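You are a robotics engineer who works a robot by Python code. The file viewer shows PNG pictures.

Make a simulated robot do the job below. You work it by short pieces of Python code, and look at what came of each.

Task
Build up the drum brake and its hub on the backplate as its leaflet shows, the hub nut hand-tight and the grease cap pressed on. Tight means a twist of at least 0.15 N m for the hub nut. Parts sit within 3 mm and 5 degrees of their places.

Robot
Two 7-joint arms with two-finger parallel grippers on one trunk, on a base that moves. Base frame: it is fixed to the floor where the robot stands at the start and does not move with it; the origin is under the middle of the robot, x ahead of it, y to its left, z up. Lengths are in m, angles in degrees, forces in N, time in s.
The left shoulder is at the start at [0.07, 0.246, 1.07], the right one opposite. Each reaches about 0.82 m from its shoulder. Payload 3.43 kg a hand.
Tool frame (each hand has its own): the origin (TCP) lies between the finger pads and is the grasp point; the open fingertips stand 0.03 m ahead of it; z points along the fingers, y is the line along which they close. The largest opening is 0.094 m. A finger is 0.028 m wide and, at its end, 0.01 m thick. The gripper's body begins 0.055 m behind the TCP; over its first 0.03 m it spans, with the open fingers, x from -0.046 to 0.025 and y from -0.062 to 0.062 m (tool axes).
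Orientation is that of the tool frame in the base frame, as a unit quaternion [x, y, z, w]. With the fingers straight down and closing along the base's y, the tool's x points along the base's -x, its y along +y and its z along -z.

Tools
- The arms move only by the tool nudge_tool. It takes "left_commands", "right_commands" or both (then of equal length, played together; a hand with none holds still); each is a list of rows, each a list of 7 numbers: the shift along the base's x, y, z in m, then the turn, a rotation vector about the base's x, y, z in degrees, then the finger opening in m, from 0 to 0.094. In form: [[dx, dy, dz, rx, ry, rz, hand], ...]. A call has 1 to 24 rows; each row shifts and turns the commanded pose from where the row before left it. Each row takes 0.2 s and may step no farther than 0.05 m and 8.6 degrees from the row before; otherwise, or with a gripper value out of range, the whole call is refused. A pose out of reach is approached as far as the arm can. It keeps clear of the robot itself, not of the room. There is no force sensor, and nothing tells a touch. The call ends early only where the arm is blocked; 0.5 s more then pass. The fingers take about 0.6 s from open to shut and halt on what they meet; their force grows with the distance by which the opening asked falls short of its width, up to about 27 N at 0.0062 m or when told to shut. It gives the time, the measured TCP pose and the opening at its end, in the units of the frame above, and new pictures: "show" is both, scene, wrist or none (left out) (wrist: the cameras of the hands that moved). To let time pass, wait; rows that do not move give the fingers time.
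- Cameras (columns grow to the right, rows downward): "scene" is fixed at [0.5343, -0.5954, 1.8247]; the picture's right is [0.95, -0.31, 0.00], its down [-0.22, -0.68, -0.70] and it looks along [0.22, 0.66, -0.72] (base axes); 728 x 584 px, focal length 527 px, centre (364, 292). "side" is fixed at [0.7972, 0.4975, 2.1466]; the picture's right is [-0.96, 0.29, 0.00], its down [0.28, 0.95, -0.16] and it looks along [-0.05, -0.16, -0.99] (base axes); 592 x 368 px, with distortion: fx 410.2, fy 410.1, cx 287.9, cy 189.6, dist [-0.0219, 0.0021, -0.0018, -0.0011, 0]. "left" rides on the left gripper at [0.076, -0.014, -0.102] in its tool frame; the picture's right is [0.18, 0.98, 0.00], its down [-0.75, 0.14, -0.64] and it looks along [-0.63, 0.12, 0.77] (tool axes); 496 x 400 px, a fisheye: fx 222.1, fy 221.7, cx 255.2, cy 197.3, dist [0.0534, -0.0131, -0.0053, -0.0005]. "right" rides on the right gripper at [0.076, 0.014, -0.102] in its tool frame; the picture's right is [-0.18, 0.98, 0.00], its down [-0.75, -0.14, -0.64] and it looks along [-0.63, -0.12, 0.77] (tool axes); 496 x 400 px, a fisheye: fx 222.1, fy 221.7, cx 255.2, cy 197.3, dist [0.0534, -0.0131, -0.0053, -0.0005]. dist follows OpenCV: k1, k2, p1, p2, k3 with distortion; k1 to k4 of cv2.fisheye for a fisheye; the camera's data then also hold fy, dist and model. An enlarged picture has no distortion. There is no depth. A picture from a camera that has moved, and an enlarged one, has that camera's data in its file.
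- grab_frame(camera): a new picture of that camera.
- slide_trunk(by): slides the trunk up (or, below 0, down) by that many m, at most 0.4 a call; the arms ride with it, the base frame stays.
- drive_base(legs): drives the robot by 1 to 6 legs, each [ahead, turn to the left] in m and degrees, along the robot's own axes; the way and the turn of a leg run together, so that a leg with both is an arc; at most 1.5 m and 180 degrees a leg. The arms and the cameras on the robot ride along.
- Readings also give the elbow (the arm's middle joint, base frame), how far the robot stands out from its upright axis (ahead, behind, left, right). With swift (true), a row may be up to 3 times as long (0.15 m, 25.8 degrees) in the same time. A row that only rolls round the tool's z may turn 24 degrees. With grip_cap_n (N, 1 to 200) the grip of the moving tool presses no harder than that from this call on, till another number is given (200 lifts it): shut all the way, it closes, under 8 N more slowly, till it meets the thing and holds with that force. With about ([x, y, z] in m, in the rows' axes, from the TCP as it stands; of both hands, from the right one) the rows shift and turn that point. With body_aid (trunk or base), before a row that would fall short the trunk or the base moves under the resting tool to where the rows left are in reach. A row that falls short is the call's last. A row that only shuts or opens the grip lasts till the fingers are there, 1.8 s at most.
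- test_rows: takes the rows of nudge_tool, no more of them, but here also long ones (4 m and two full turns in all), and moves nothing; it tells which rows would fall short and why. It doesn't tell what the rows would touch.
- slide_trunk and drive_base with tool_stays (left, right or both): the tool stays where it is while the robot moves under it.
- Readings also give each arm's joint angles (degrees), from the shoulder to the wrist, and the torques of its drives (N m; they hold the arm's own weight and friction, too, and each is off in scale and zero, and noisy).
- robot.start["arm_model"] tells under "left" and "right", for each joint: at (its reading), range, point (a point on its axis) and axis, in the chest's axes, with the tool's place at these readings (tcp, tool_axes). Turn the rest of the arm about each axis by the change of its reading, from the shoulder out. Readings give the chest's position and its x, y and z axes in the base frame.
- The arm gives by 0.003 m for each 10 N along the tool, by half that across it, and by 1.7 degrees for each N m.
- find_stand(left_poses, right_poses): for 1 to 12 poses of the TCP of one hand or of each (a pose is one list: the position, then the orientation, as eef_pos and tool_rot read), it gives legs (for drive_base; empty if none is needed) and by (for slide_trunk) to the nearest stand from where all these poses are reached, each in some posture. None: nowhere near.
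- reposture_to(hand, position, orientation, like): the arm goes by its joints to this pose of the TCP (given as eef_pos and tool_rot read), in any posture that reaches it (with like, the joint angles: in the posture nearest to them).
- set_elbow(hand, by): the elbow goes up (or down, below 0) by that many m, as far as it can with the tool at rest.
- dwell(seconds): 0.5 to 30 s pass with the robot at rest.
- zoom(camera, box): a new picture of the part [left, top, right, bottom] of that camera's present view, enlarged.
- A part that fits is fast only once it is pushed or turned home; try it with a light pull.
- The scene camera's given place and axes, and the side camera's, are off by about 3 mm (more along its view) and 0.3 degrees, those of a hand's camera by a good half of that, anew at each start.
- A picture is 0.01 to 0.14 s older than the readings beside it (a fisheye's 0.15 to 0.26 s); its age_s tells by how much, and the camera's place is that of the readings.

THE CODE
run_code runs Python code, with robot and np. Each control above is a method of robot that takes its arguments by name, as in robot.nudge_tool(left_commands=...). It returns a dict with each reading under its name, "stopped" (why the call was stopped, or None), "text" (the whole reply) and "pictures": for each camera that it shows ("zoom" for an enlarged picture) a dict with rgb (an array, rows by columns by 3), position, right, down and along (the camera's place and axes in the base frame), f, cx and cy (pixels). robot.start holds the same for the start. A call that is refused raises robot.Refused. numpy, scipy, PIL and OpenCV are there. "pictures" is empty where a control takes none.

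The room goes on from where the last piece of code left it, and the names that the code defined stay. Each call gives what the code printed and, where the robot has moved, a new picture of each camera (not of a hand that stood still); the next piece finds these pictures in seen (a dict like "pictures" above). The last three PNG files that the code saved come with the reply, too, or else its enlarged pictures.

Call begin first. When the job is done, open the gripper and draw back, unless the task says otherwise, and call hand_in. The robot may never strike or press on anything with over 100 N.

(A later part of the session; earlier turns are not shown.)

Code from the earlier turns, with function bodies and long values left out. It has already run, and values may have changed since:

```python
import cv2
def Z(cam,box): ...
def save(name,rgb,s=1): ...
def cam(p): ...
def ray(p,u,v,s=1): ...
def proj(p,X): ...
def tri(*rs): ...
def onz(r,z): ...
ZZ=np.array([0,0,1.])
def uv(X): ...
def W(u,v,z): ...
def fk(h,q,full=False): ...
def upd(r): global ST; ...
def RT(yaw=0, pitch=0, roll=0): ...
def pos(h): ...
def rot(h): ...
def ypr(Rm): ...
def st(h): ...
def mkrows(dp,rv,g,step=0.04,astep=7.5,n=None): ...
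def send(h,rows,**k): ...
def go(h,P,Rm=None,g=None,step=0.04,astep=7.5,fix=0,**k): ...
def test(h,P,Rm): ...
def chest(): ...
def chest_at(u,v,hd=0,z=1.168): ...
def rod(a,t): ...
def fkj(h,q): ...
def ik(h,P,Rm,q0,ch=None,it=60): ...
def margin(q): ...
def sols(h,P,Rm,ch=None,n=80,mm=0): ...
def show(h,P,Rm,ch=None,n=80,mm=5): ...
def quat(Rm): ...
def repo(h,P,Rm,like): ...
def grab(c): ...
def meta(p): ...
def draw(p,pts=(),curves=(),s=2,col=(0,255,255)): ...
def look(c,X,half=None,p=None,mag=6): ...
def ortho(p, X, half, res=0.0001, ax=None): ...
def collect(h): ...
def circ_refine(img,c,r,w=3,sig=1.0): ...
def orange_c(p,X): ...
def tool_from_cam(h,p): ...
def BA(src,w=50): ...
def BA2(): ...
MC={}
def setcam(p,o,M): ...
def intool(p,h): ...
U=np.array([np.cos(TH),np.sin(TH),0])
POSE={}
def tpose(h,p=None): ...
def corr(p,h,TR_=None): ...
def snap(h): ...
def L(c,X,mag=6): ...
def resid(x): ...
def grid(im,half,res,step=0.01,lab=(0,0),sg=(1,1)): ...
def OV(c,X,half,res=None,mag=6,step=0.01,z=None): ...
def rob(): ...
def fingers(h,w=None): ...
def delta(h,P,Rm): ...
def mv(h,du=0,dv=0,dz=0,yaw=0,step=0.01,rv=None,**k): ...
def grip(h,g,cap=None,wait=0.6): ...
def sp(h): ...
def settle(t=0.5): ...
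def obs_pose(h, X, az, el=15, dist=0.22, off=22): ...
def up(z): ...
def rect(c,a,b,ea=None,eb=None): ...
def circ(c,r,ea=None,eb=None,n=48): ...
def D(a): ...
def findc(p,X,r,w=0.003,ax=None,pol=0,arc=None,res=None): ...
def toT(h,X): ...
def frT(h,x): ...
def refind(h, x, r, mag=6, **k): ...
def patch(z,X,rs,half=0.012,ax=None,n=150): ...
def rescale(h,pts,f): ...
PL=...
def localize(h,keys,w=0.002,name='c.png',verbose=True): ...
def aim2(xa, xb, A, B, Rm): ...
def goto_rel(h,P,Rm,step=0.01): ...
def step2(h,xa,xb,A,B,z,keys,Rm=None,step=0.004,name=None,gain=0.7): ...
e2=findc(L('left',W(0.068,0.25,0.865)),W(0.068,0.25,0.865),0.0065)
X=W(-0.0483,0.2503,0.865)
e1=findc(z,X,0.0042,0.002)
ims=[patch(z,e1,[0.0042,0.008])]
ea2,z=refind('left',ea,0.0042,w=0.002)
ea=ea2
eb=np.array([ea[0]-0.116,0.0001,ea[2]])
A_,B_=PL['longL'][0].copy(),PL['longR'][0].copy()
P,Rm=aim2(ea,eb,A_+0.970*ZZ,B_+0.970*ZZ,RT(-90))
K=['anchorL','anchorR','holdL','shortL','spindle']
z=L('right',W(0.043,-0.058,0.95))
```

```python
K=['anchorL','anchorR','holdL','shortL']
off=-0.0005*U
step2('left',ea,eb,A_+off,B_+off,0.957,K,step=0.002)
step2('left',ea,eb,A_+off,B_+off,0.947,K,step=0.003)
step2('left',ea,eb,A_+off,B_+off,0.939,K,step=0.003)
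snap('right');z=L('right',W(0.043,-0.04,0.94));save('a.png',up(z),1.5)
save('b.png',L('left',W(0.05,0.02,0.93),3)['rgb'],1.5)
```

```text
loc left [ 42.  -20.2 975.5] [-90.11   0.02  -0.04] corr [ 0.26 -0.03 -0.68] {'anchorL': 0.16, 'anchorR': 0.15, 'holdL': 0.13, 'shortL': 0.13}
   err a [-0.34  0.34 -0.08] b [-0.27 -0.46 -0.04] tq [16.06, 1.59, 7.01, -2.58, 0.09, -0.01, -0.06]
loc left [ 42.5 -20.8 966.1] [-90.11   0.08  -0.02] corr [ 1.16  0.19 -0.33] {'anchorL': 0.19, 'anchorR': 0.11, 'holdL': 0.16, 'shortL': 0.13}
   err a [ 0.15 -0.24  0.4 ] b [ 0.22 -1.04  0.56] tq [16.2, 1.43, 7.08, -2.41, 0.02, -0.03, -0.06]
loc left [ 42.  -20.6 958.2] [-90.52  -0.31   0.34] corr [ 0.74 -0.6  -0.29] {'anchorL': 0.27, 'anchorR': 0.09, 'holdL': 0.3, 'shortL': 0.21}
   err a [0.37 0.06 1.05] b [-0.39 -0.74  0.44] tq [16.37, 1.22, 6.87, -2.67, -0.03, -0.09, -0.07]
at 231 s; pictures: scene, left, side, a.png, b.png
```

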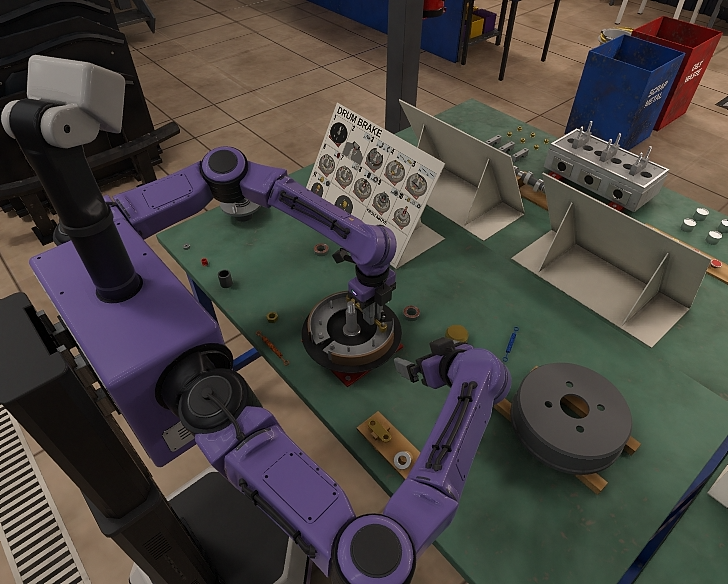

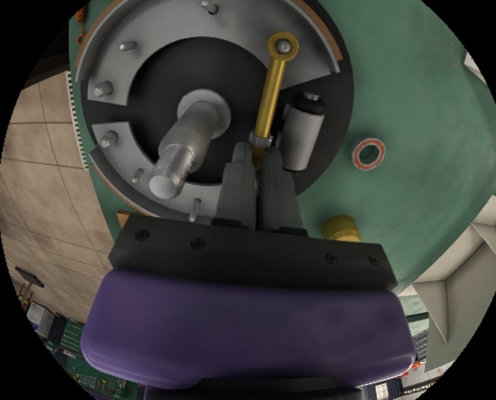

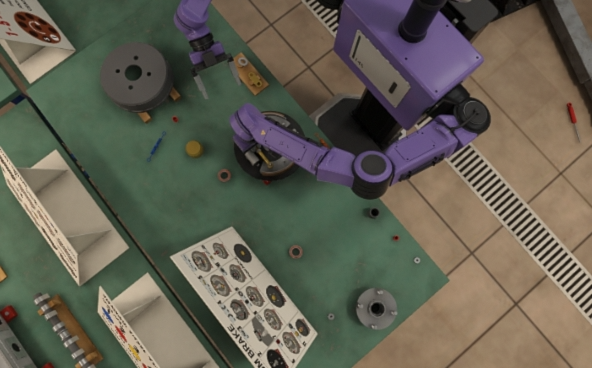

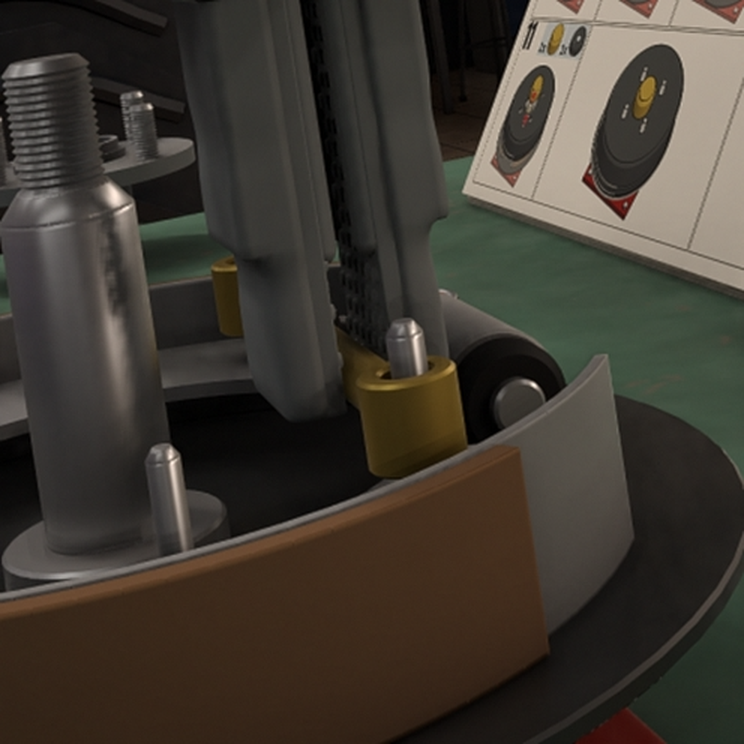

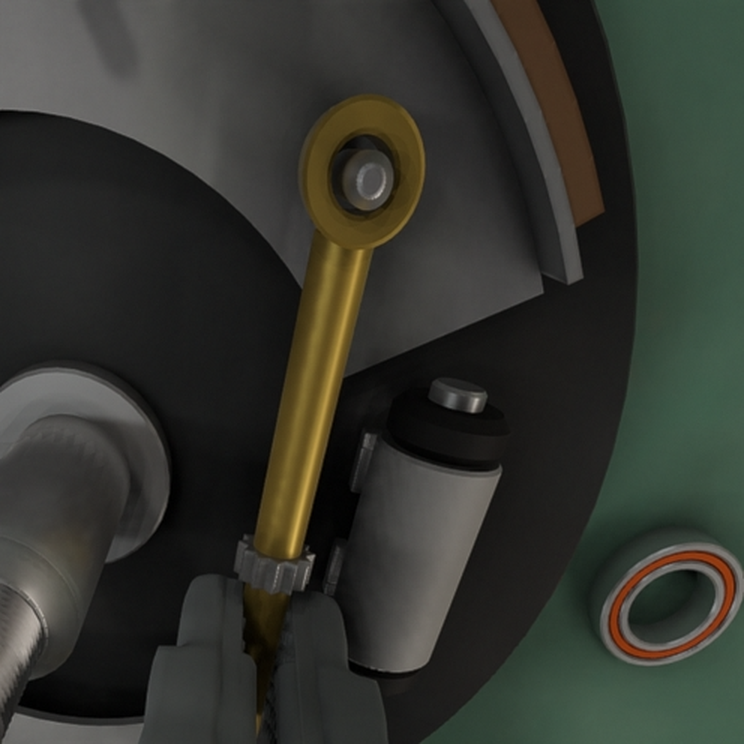

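```python
mv('left',dz=-0.001,step=0.001)
grip('left',0.0125);mv('left',dz=0.03,step=0.01);mv('left',dz=0.07,step=0.03)
go('left',W(0.0,0.25,1.08),RT(-45),g=0.06);settle()
snap('right');z=L('right',W(0.043,-0.02,0.93));
save('a.png',np.hstack([cv2.resize(up(z).copy(),(601,601)),OV('side',W(0.04,0,0.933),0.08,mag=6)]))
save('b.png',L('scene',W(0,0,0.92),6)['rgb'],1.4)
```

```text
left width 0.0129
at 237 s; pictures: scene, left, side, a.png, b.png
```

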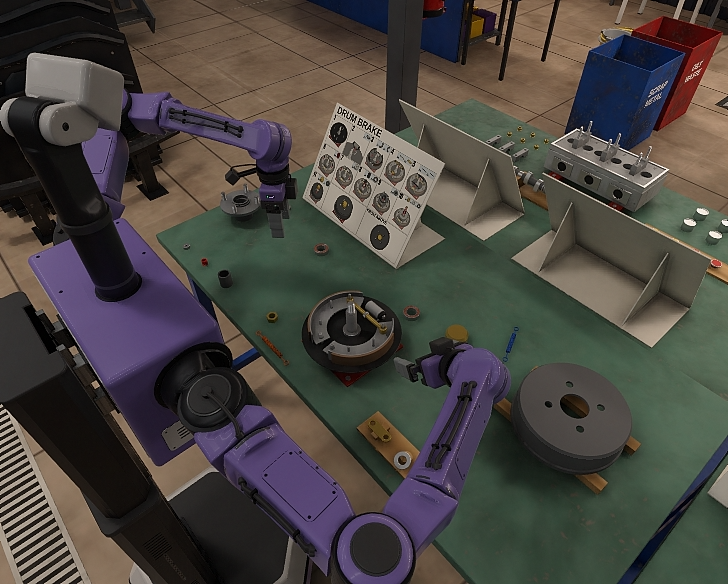

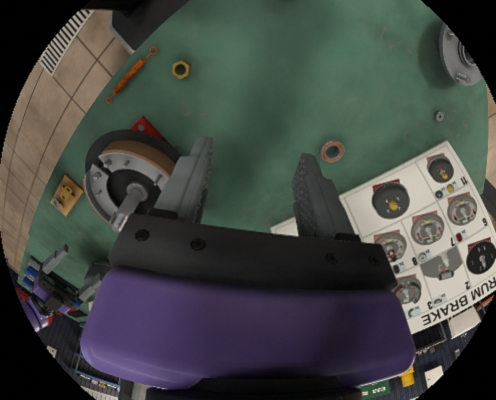

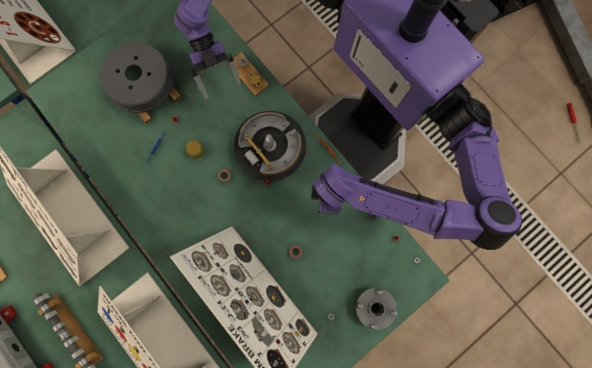

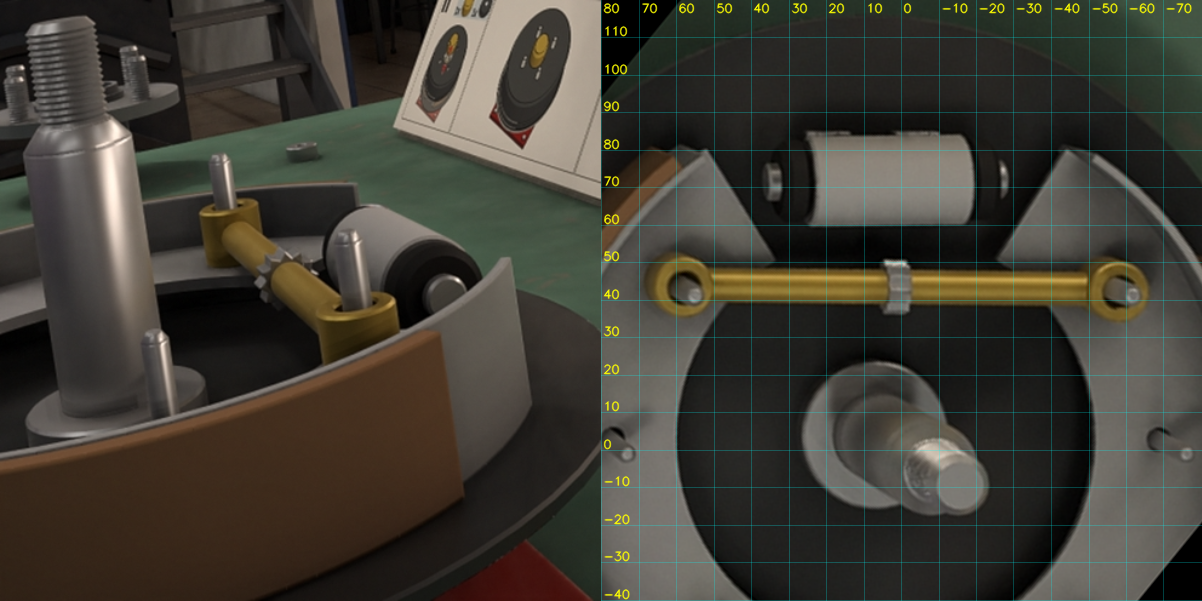

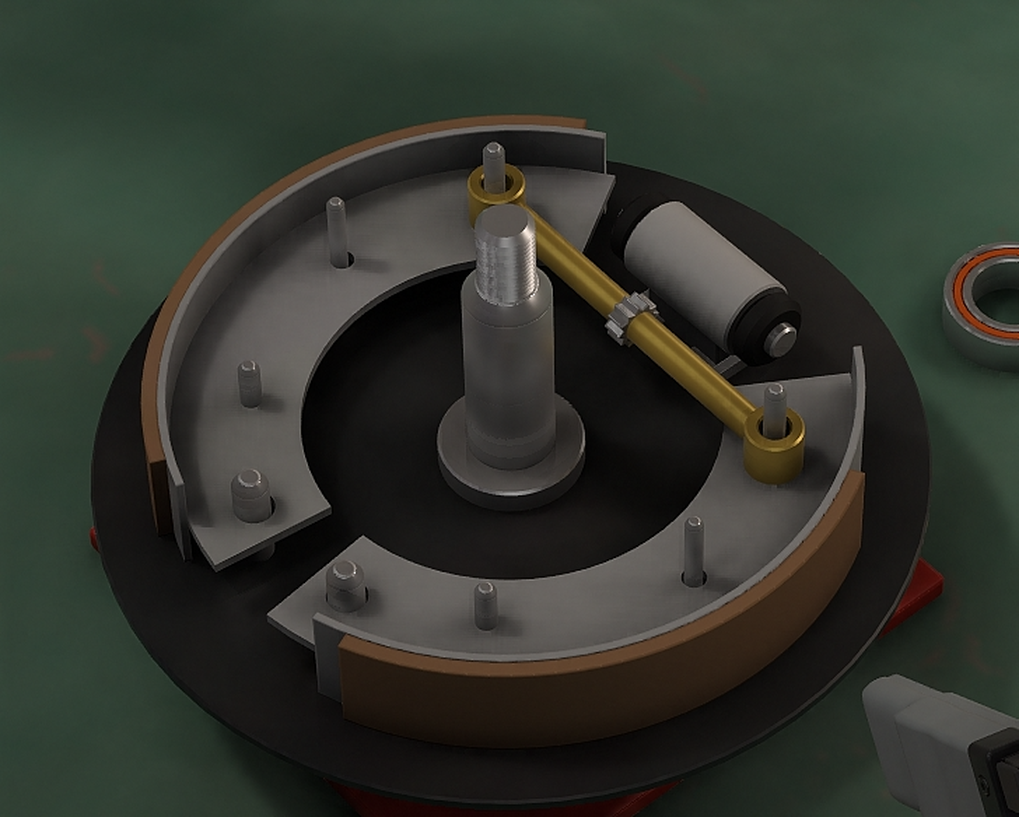

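```python
go('right',W(0.0,-0.25,1.05),RT(80,30))
test('right',W(-0.108,-0.2145,0.90),RT(90))
go('right',W(-0.108,-0.2145,0.95),RT(90),g=0.05);settle();sp('right')
save('a.png',OV('right',W(-0.11,-0.25,0.8704),0.07,res=0.00014,mag=2.2))
P,Rm=obs_pose('left',W(-0.11,-0.23,0.866),-90,14,0.36,15);print(uv(P),ypr(Rm));test('left',P,Rm)
```

```text
every row is in reach
right uvz [-107.1 -213.1  951.6] ypr [90.09  0.07  0.38] w 0.0502 q [ 102   89   71  140  -62 -104   -6] tq [7.6, -1.41, 6.18, 0.61, -0.29, 0.0, -0.13]
[-0.0955 -0.0119  0.9479] [-90.  51.   0.]
every row is in reach
at 240 s; pictures: scene, right, side, a.png
```

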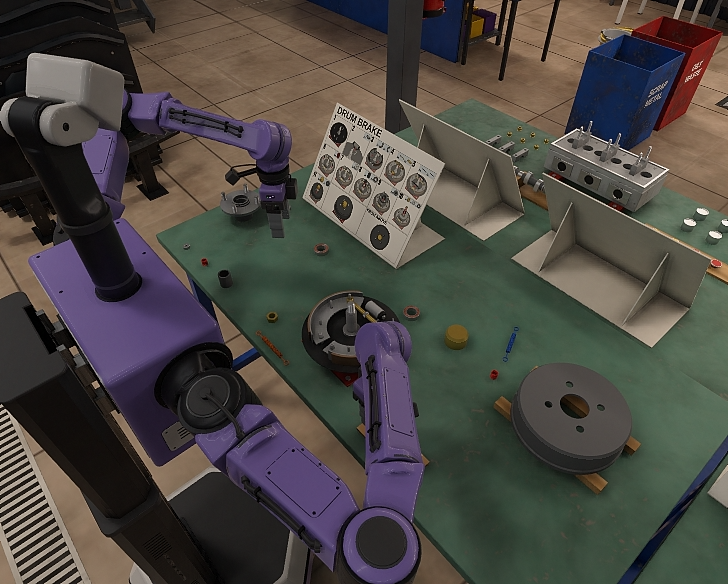

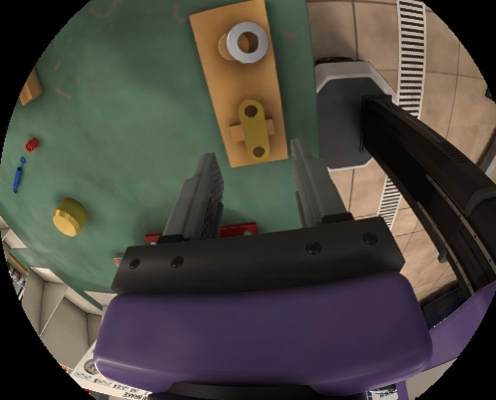

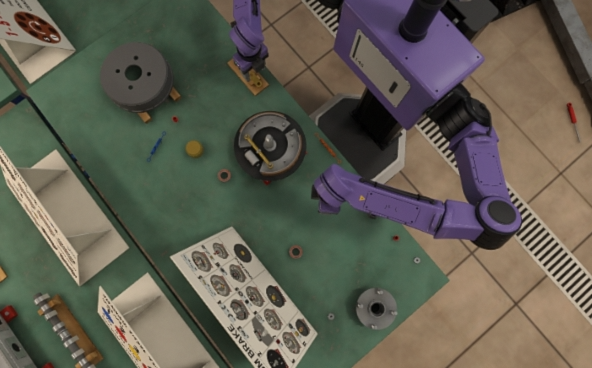

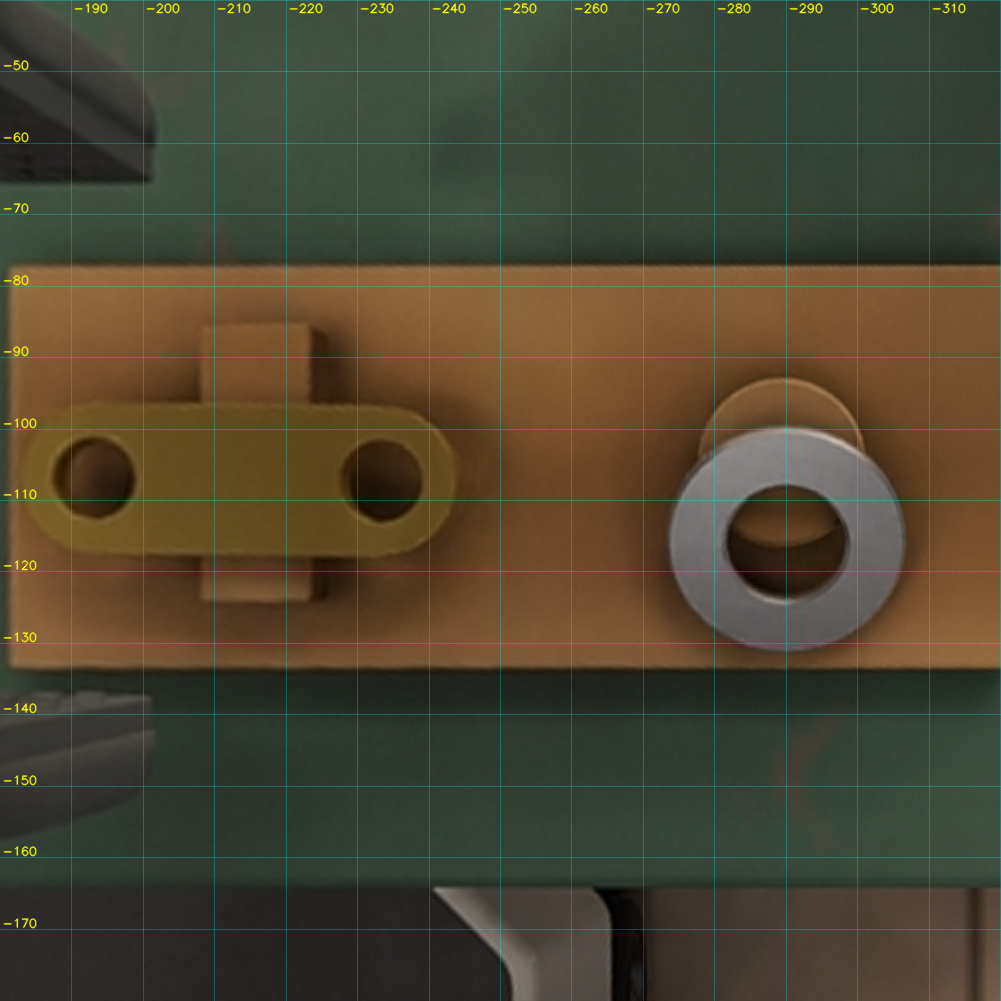

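```python
localize('right',[],name=None) if False else None
l1=findc(L('right',W(-0.107,-0.193,0.8704)),W(-0.107,-0.193,0.8704),0.0058);l2=findc(L('right',W(-0.107,-0.2333,0.8704)),W(-0.107,-0.2333,0.8704),0.0058);print(uv(l1),uv(l2),np.linalg.norm(l1-l2))
WZ=[L('right',W(-0.1155,-0.29,0.866))]
P,Rm=obs_pose('right',W(-0.11,-0.26,0.866),95,14,0.25,15);print(uv(P),ypr(Rm),uv(P+Rm@MC['right'][0]));test('right',P,Rm)
go('right',W(-0.09,-0.30,0.99),RT(95,30),g=0.094)
go('right',P,Rm);settle();sp('right')
WZ.append(L('right',W(-0.1155,-0.29,0.866)))
save('a.png',up(WZ[-1]),2)
save('b.png',up(L('right',W(-0.107,-0.214,0.866))),2)
```

```text
[-0.1069 -0.1929  0.8704] [-0.1074 -0.2332  0.8704] 0.04026240429979311
[-0.0864 -0.3713  0.922 ] [95. 51.  0.] [-0.0889 -0.5017  0.9265]
every row is in reach
right uvz [ -87.3 -372.   921.6] ypr [95.01 50.71 -0.04] w 0.094 q [ 105   99   56   92  -11 -104  -78] tq [6.74, -2.87, 8.03, 0.86, 0.39, 0.19, -0.12]
at 244 s; pictures: scene, right, side, a.png, b.png
```

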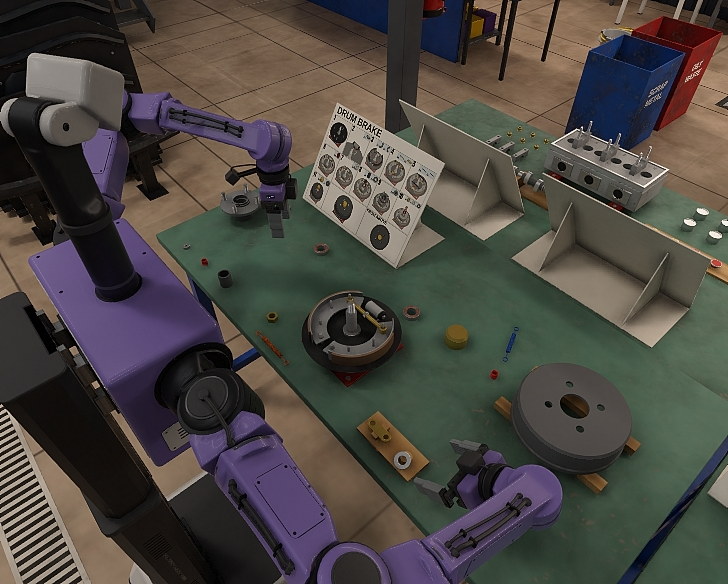

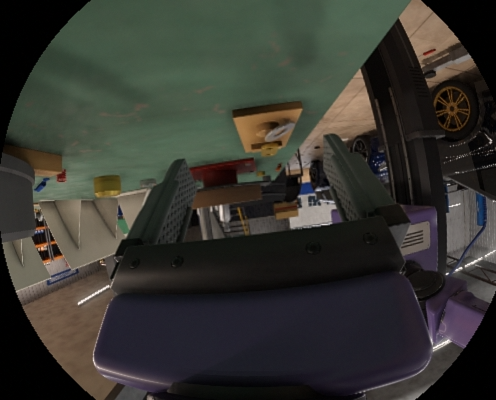

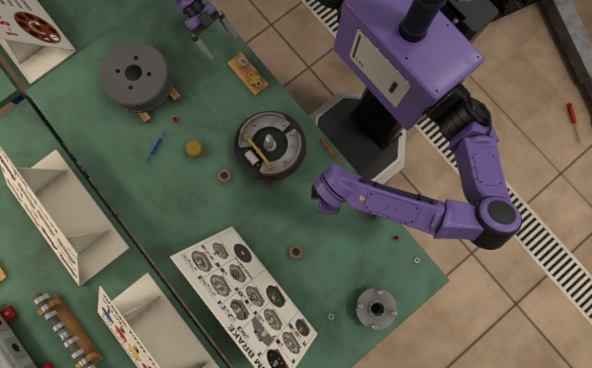

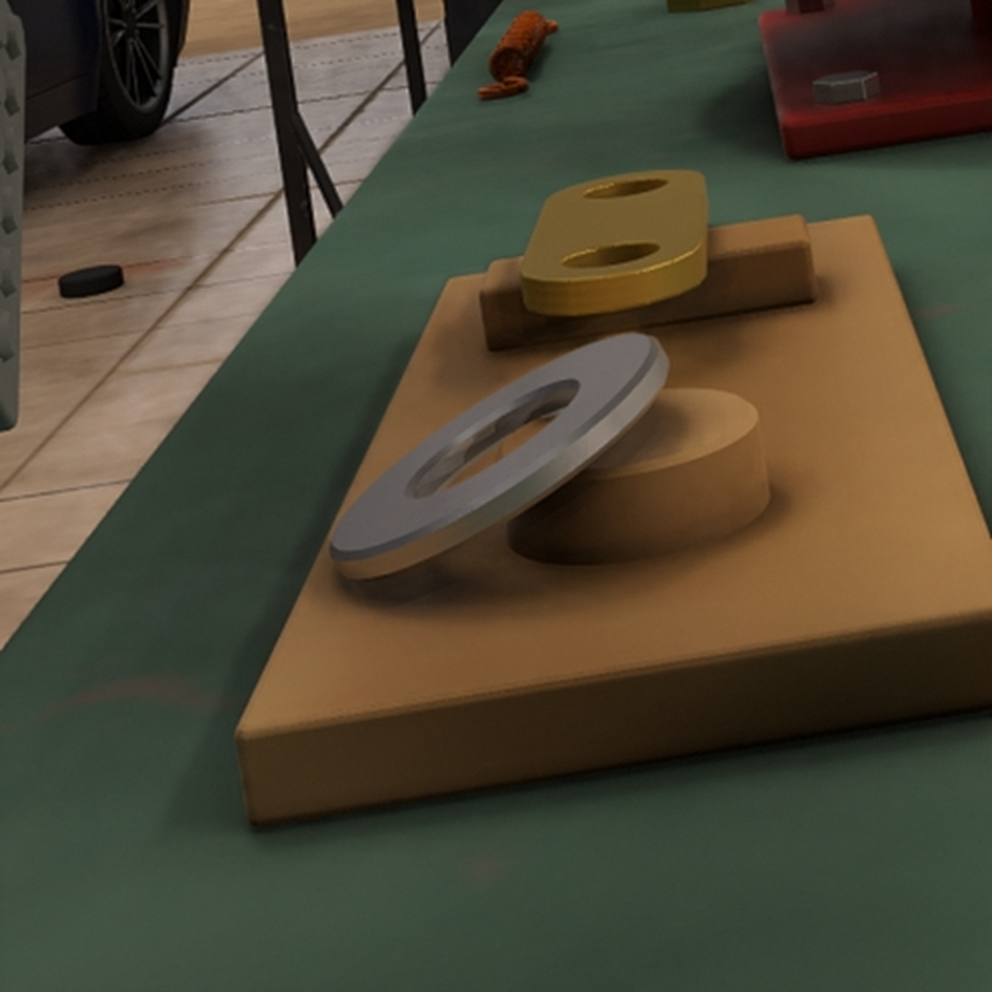

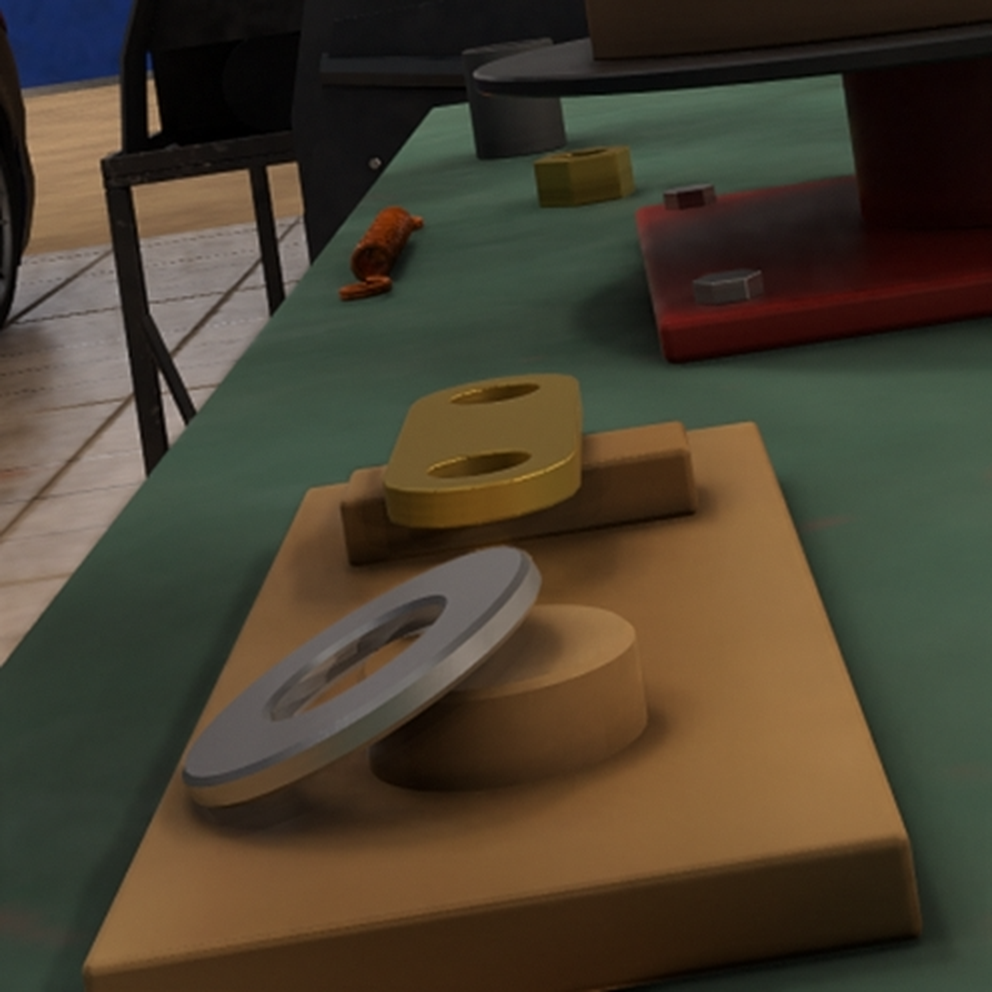

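```python
go('right',W(-0.09,-0.30,0.99),RT(95,30),g=0.028)
c=W(-0.1075,-0.2135,0)
go('right',c+0.94*ZZ,RT(89.3));go('right',c+0.905*ZZ,RT(89.3),step=0.01,fix=1);settle();sp('right')
def linkholes(h,x1,x2,w=0.002,d=0.04,r=0.0058):
    a,z1=refind(h,x1,r,w=w);b,z2=refind(h,x2,r,w=w);return rescale(h,[a,b],d/np.linalg.norm(a-b))
la,lb=toT('right',W(-0.1077,-0.2337,0.871)),toT('right',W(-0.1073,-0.1935,0.871))
la,lb=linkholes('right',la,lb);print(la*1000,lb*1000,uv(frT('right',la)),uv(frT('right',lb)))
m=(la+lb)/2;T,Rt=POSE['right'];goto_rel('right',T+Rt@np.array([m[0],m[1],m[2]-0.0285]),None,0.003)
for i in range(4):
    settle();sp('right');dz=la[2]-0.0285 if i==0 else 0.0012
    la,lb=linkholes('right',la-[m[0]*(i==0),m[1]*(i==0),dz],lb-[m[0]*(i==0),m[1]*(i==0),dz],0.003);print(la*1000,lb*1000)
    if i<3: mv('right',dz=-0.0015)
save('a.png',L('right',frT('right',(la+lb)/2),4)['rgb'],2)
```

```text
right uvz [-106.7 -214.6  904.5] ypr [89.21 -0.09 -0.19] w 0.0278 q [ 99  87  65 138 -74 -94  -8] tq [7.71, -0.24, 6.66, 1.81, -0.29, 0.0, -0.17]
[18.918   0.4277 34.0936] [-21.0817   0.5616  34.029 ] [-0.1073 -0.2335  0.8705] [-0.1068 -0.1935  0.8705]
right uvz [-107.1 -213.7  898.9] ypr [89.25 -0.08 -0.12] w 0.0278 q [ 98  87  64 138 -75 -93  -8] tq [7.58, -0.43, 6.2, 2.26, -0.27, -0.03, -0.14]
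[20.52    0.0731 28.4998] [-19.4797   0.227   28.4352]
right uvz [-106.3 -213.1  898.9] ypr [89.25 -0.05 -0.18] w 0.0278 q [ 98  87  64 138 -75 -93  -8] tq [7.61, -0.69, 6.49, 2.1, -0.27, -0.05, -0.14]
[20.4621  0.2394 27.4314] [-19.5378   0.3334  27.3667]
right uvz [-108.5 -213.3  897.2] ypr [89.31 -0.1  -0.13] w 0.0278 q [ 98  87  64 138 -76 -93  -8] tq [7.5, -1.3, 6.58, 2.04, -0.29, 0.08, -0.16]
[20.9622 -0.3606 26.2312] [-19.0376  -0.2466  26.1665]
right uvz [-107.7 -212.9  897. ] ypr [89.31 -0.09 -0.05] w 0.0278 q [ 98  86  64 138 -76 -93  -8] tq [7.03, -1.55, 5.61, 1.86, -0.35, 0.06, -0.12]
[20.4634 -0.1666 26.1997] [-19.5366  -0.1727  26.1344]
at 253 s; pictures: scene, right, side, a.png
```

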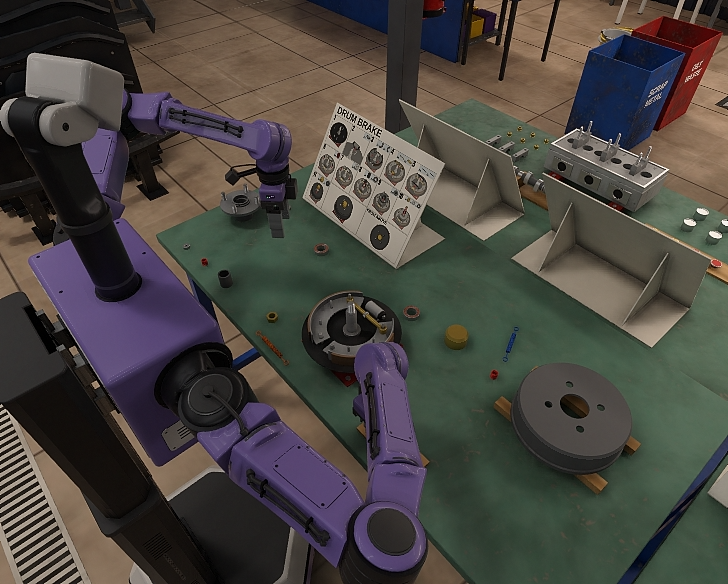

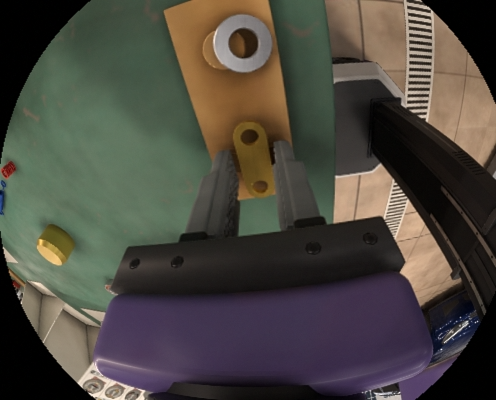

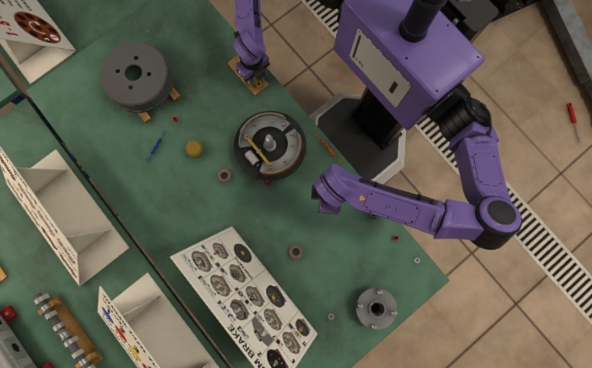

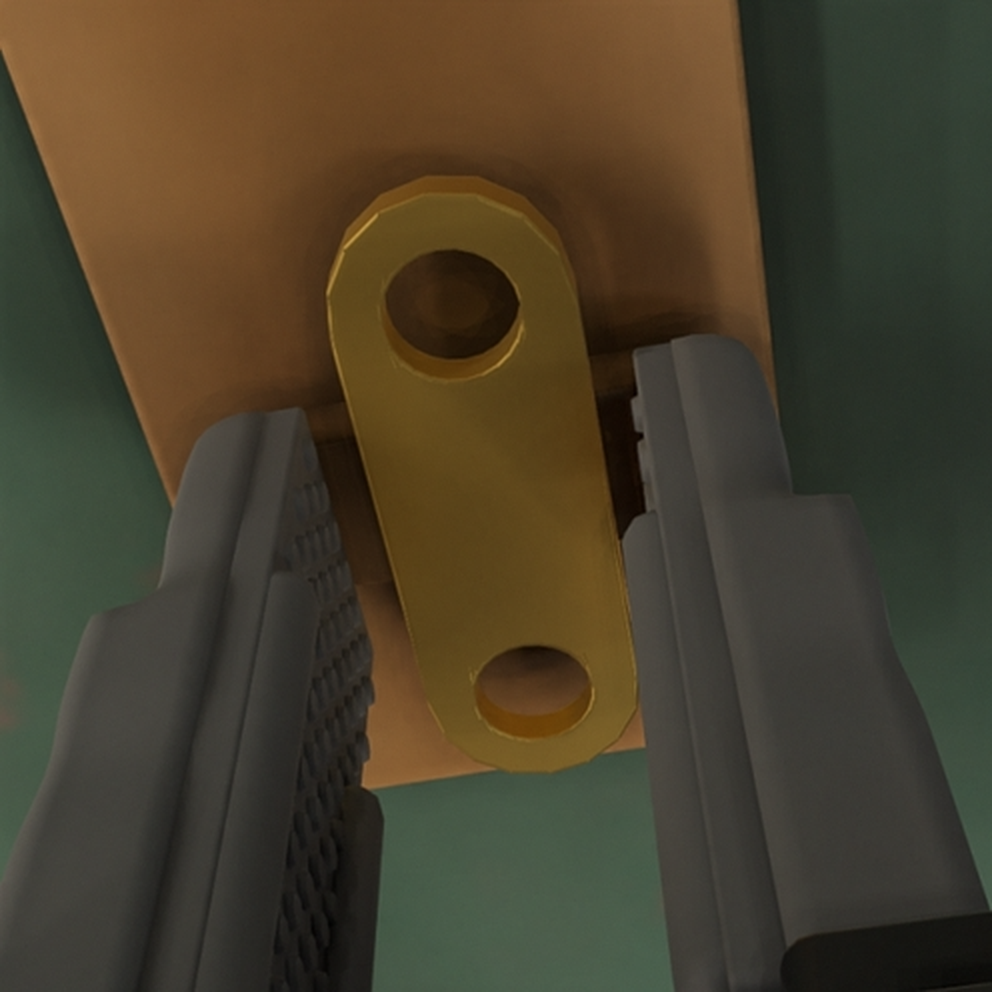

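```python
mv('right',dz=0.0016);settle();snap('right');la,lb=linkholes('right',la,lb);print(la*1000,lb*1000)
grip('right',0.0,cap=15);snap('right');la,lb=linkholes('right',la,lb);print(la*1000,lb*1000)
mv('right',dz=0.015,step=0.005);settle();sp('right');la,lb=linkholes('right',la,lb);print(la*1000,lb*1000)
save('a.png',L('right',frT('right',(la+lb)/2),4)['rgb'],1.5)
```

```text
[20.9867 -0.1405 26.3286] [-19.013    0.0136  26.2633]
right width 0.0207
[20.5505 -0.5193 27.0466] [-19.449   -0.7063  26.9809]
right uvz [-108.1 -214.2  912. ] ypr [89.26 -0.1  -0.19] w 0.0207 q [100  88  65 139 -72 -96  -8] tq [7.58, -1.77, 6.18, 1.69, -0.34, 0.0, -0.12]
[20.0592 -0.376  27.5692] [-19.9397  -0.664   27.5033]
at 257 s; pictures: scene, right, side, a.png
```

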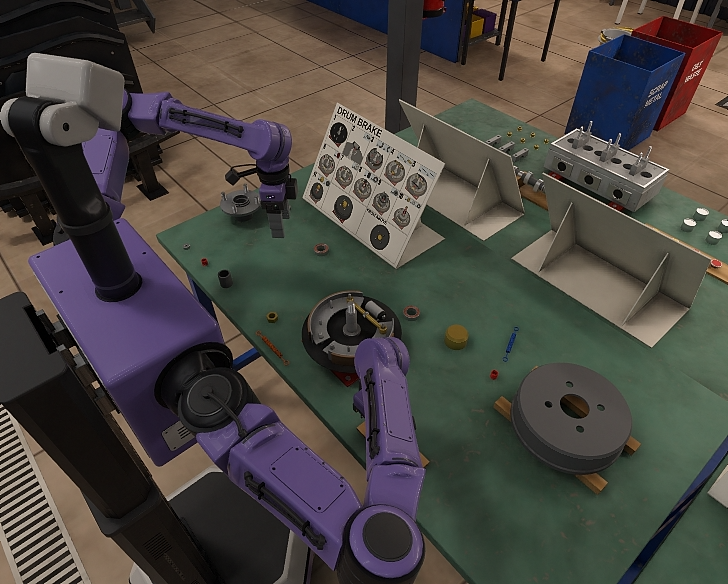

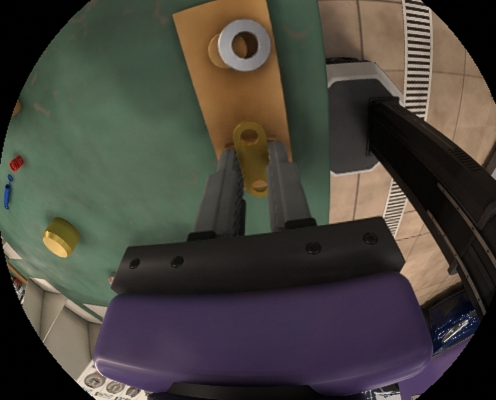

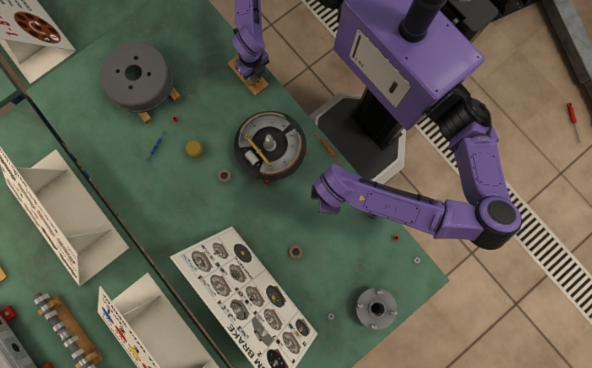

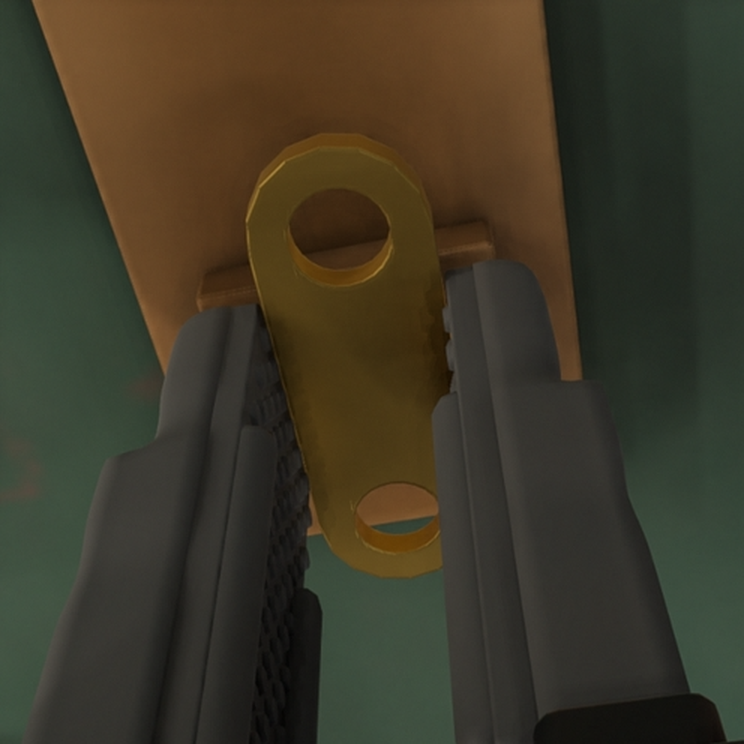

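```python
A_,B_=W(-0.072,-0.02,0),W(-0.072,0.02,0)
P,Rm=aim2(la,lb,A_+0.945*ZZ,B_+0.945*ZZ,RT(90));print(uv(P),ypr(Rm))
mv('right',dz=0.10,step=0.02);go('right',P+0.04*ZZ,Rm,step=0.025);go('right',P,Rm,step=0.015,fix=1);settle();sp('right')
ims=[]
for x in(la,lb):
    y,z=refind('right',x,0.0058,w=0.002);print(y*1000);ims.append(patch(z,frT('right',y),0.0058))
save('a.png',np.hstack(ims))
K=['shortR','holdR','longR','spindle']
localize('right',K)
print(uv(frT('right',la))*1000,uv(frT('right',lb))*1000)
```

```text
[-0.0725  0.0001  0.9725] [90.4126 -0.      0.    ]
right uvz [-72.1  -0.2 972.2] ypr [90.66  0.04 -0.44] w 0.0207 q [102  39  77 125 -56 -96  23] tq [13.23, 0.84, 7.71, -0.93, -0.35, 0.09, -0.15]
[20.2592 -0.596  27.5692]
[-19.8997  -0.684   27.5033]
loc right [-72.2  -0.4 973. ] [90.65  0.06 -0.43] corr [ 0.06 -0.21  0.74] {'shortR': 0.02, 'holdR': 0.21, 'longR': 0.25, 'spindle': 0.2}
[-71.3579 -20.447  945.3762] [-71.5269  19.5525 945.4834]
at 263 s; pictures: scene, right, side, a.png, c.png
```

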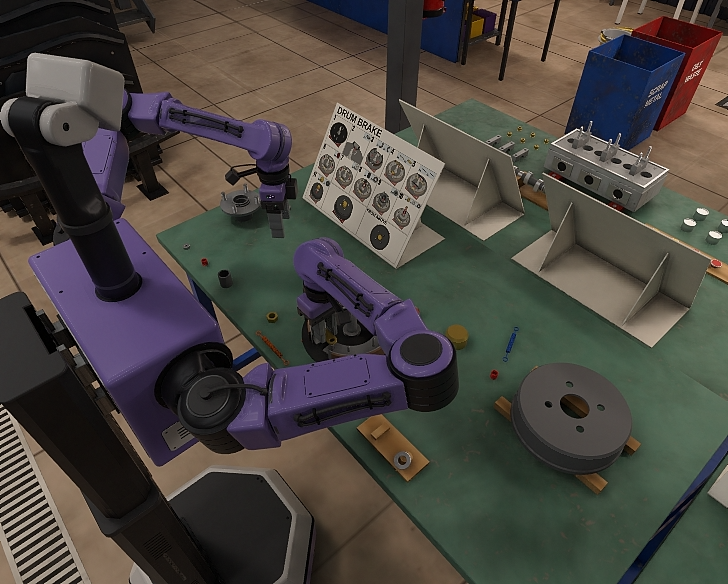

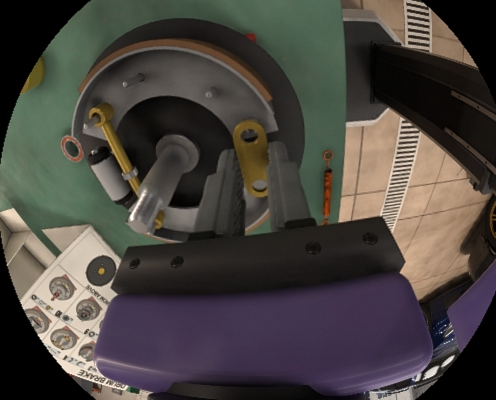

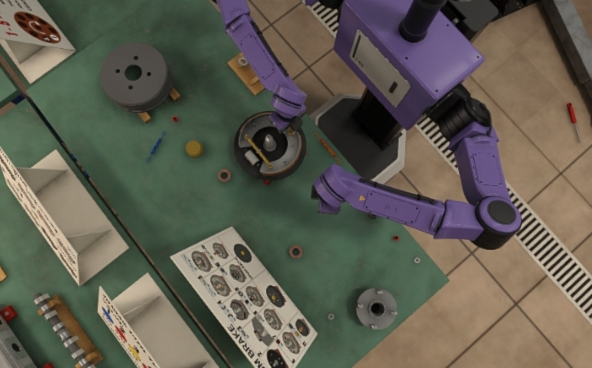

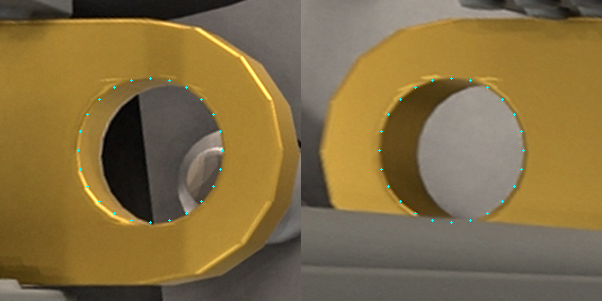

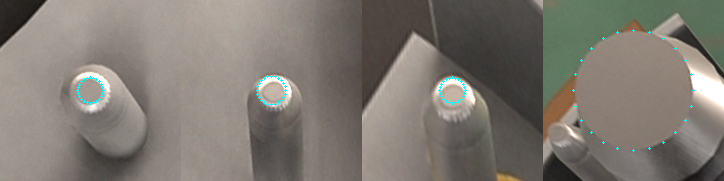

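```python
la=np.array([0.0202,-0.00055,0.0274]);lb=np.array([-0.0198,-0.00062,0.0274])
K=['shortR','holdR','longR']
step2('right',la,lb,A_,B_,0.937,K,Rm=RT(90),step=0.003)
step2('right',la,lb,A_,B_,0.930,K,step=0.002)
ims=[patch(L('right',frT('right',x)),frT('right',x),0.0058) for x in(la,lb)]
step2('right',la,lb,A_,B_,0.924,K,step=0.002)
ims+=[patch(L('right',frT('right',x)),frT('right',x),0.0058) for x in(la,lb)]
save('a.png',np.hstack(ims))
```

```text
loc right [-72.3  -0.5 963.6] [90.25  0.01  0.31] corr [ 0.74 -0.63  0.09] {'shortR': 0.1, 'holdR': 0.29, 'longR': 0.48}
   err a [ 0.24 -0.67 -0.83] b [ 0.14 -0.67 -0.82] tq [13.52, 0.39, 7.81, -0.54, -0.31, 0.05, -0.16]
loc right [-72.7   0.6 956.8] [90.32 -0.03  0.28] corr [-0.49 -0.49 -0.63] {'shortR': 0.31, 'holdR': 0.05, 'longR': 0.26}
   err a [-0.14  0.42 -0.62] b [-0.29  0.42 -0.64] tq [14.11, 0.84, 7.72, -0.14, -0.27, 0.0, -0.12]
loc right [-72.7  -0.  951.2] [90.2   0.05  0.3 ] corr [ 0.07 -0.42 -0.16] {'shortR': 0.07, 'holdR': 0.34, 'longR': 0.21}
   err a [-0.2  -0.2  -0.19] b [-0.27 -0.2  -0.15] tq [13.76, 0.7, 7.47, -0.09, -0.34, -0.09, -0.12]
at 267 s; pictures: scene, right, side, a.png
```

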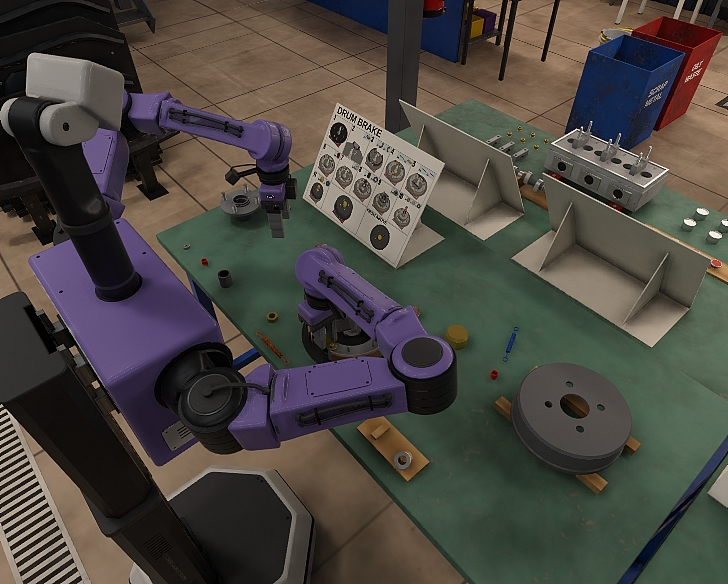

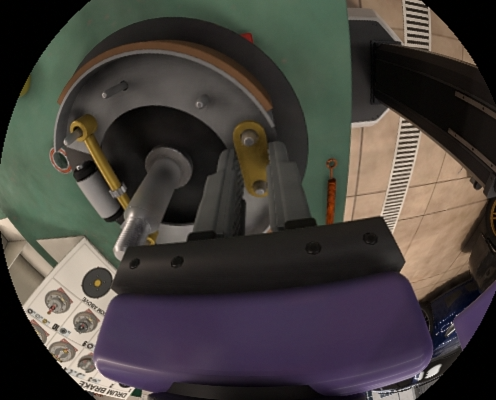

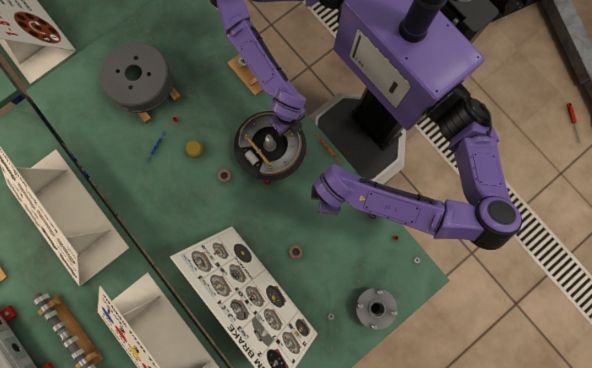

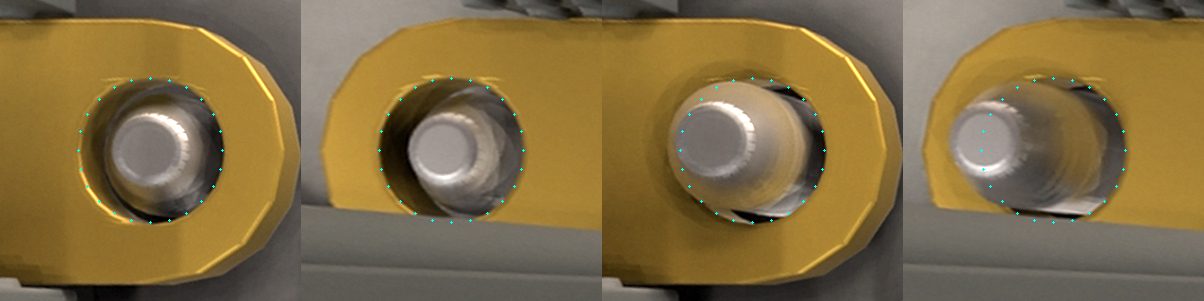

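```python
mv('right',dz=-0.0008)
grip('right',0.028);mv('right',dz=0.03,step=0.01);mv('right',dz=0.07,step=0.03)
go('right',W(0.0,-0.25,1.06),RT(75,30),g=0.094)
P,Rm=obs_pose('right',W(0.04,-0.06,0.94),75,15,0.30,15);go('right',P,Rm);sp('right')
test('left',W(-0.1475,0.114,0.885),RT(-90))
go('left',W(-0.1475,0.13,1.02),RT(-90),g=0.04);go('left',W(-0.1475,0.114,0.94),RT(-90));settle();sp('left')
save('a.png',OV('left',W(-0.1475,0.114,0.853),0.07,res=0.00014,mag=2.2)[350:650])
save('b.png',L('scene',W(-0.05,0.05,0.9),6)['rgb'],1.4)
```

```text
right width 0.0274
right uvz [  11.8 -218.8 1010.6] ypr [75.06 49.61  0.3 ] w 0.0934 q [ 96  90  77 112 -28 -69 -49] tq [8.85, -0.07, 8.32, 1.29, 0.35, 0.46, -0.12]
every row is in reach
left uvz [-146.   117.9  942.7] ypr [-89.92   0.34   0.12] w 0.0396 q [108  27  68 132 -63 -82  35] tq [11.01, 0.51, 5.96, -0.64, 0.03, 0.0, -0.06]
at 278 s; pictures: scene, right, left, side, a.png, b.png
```

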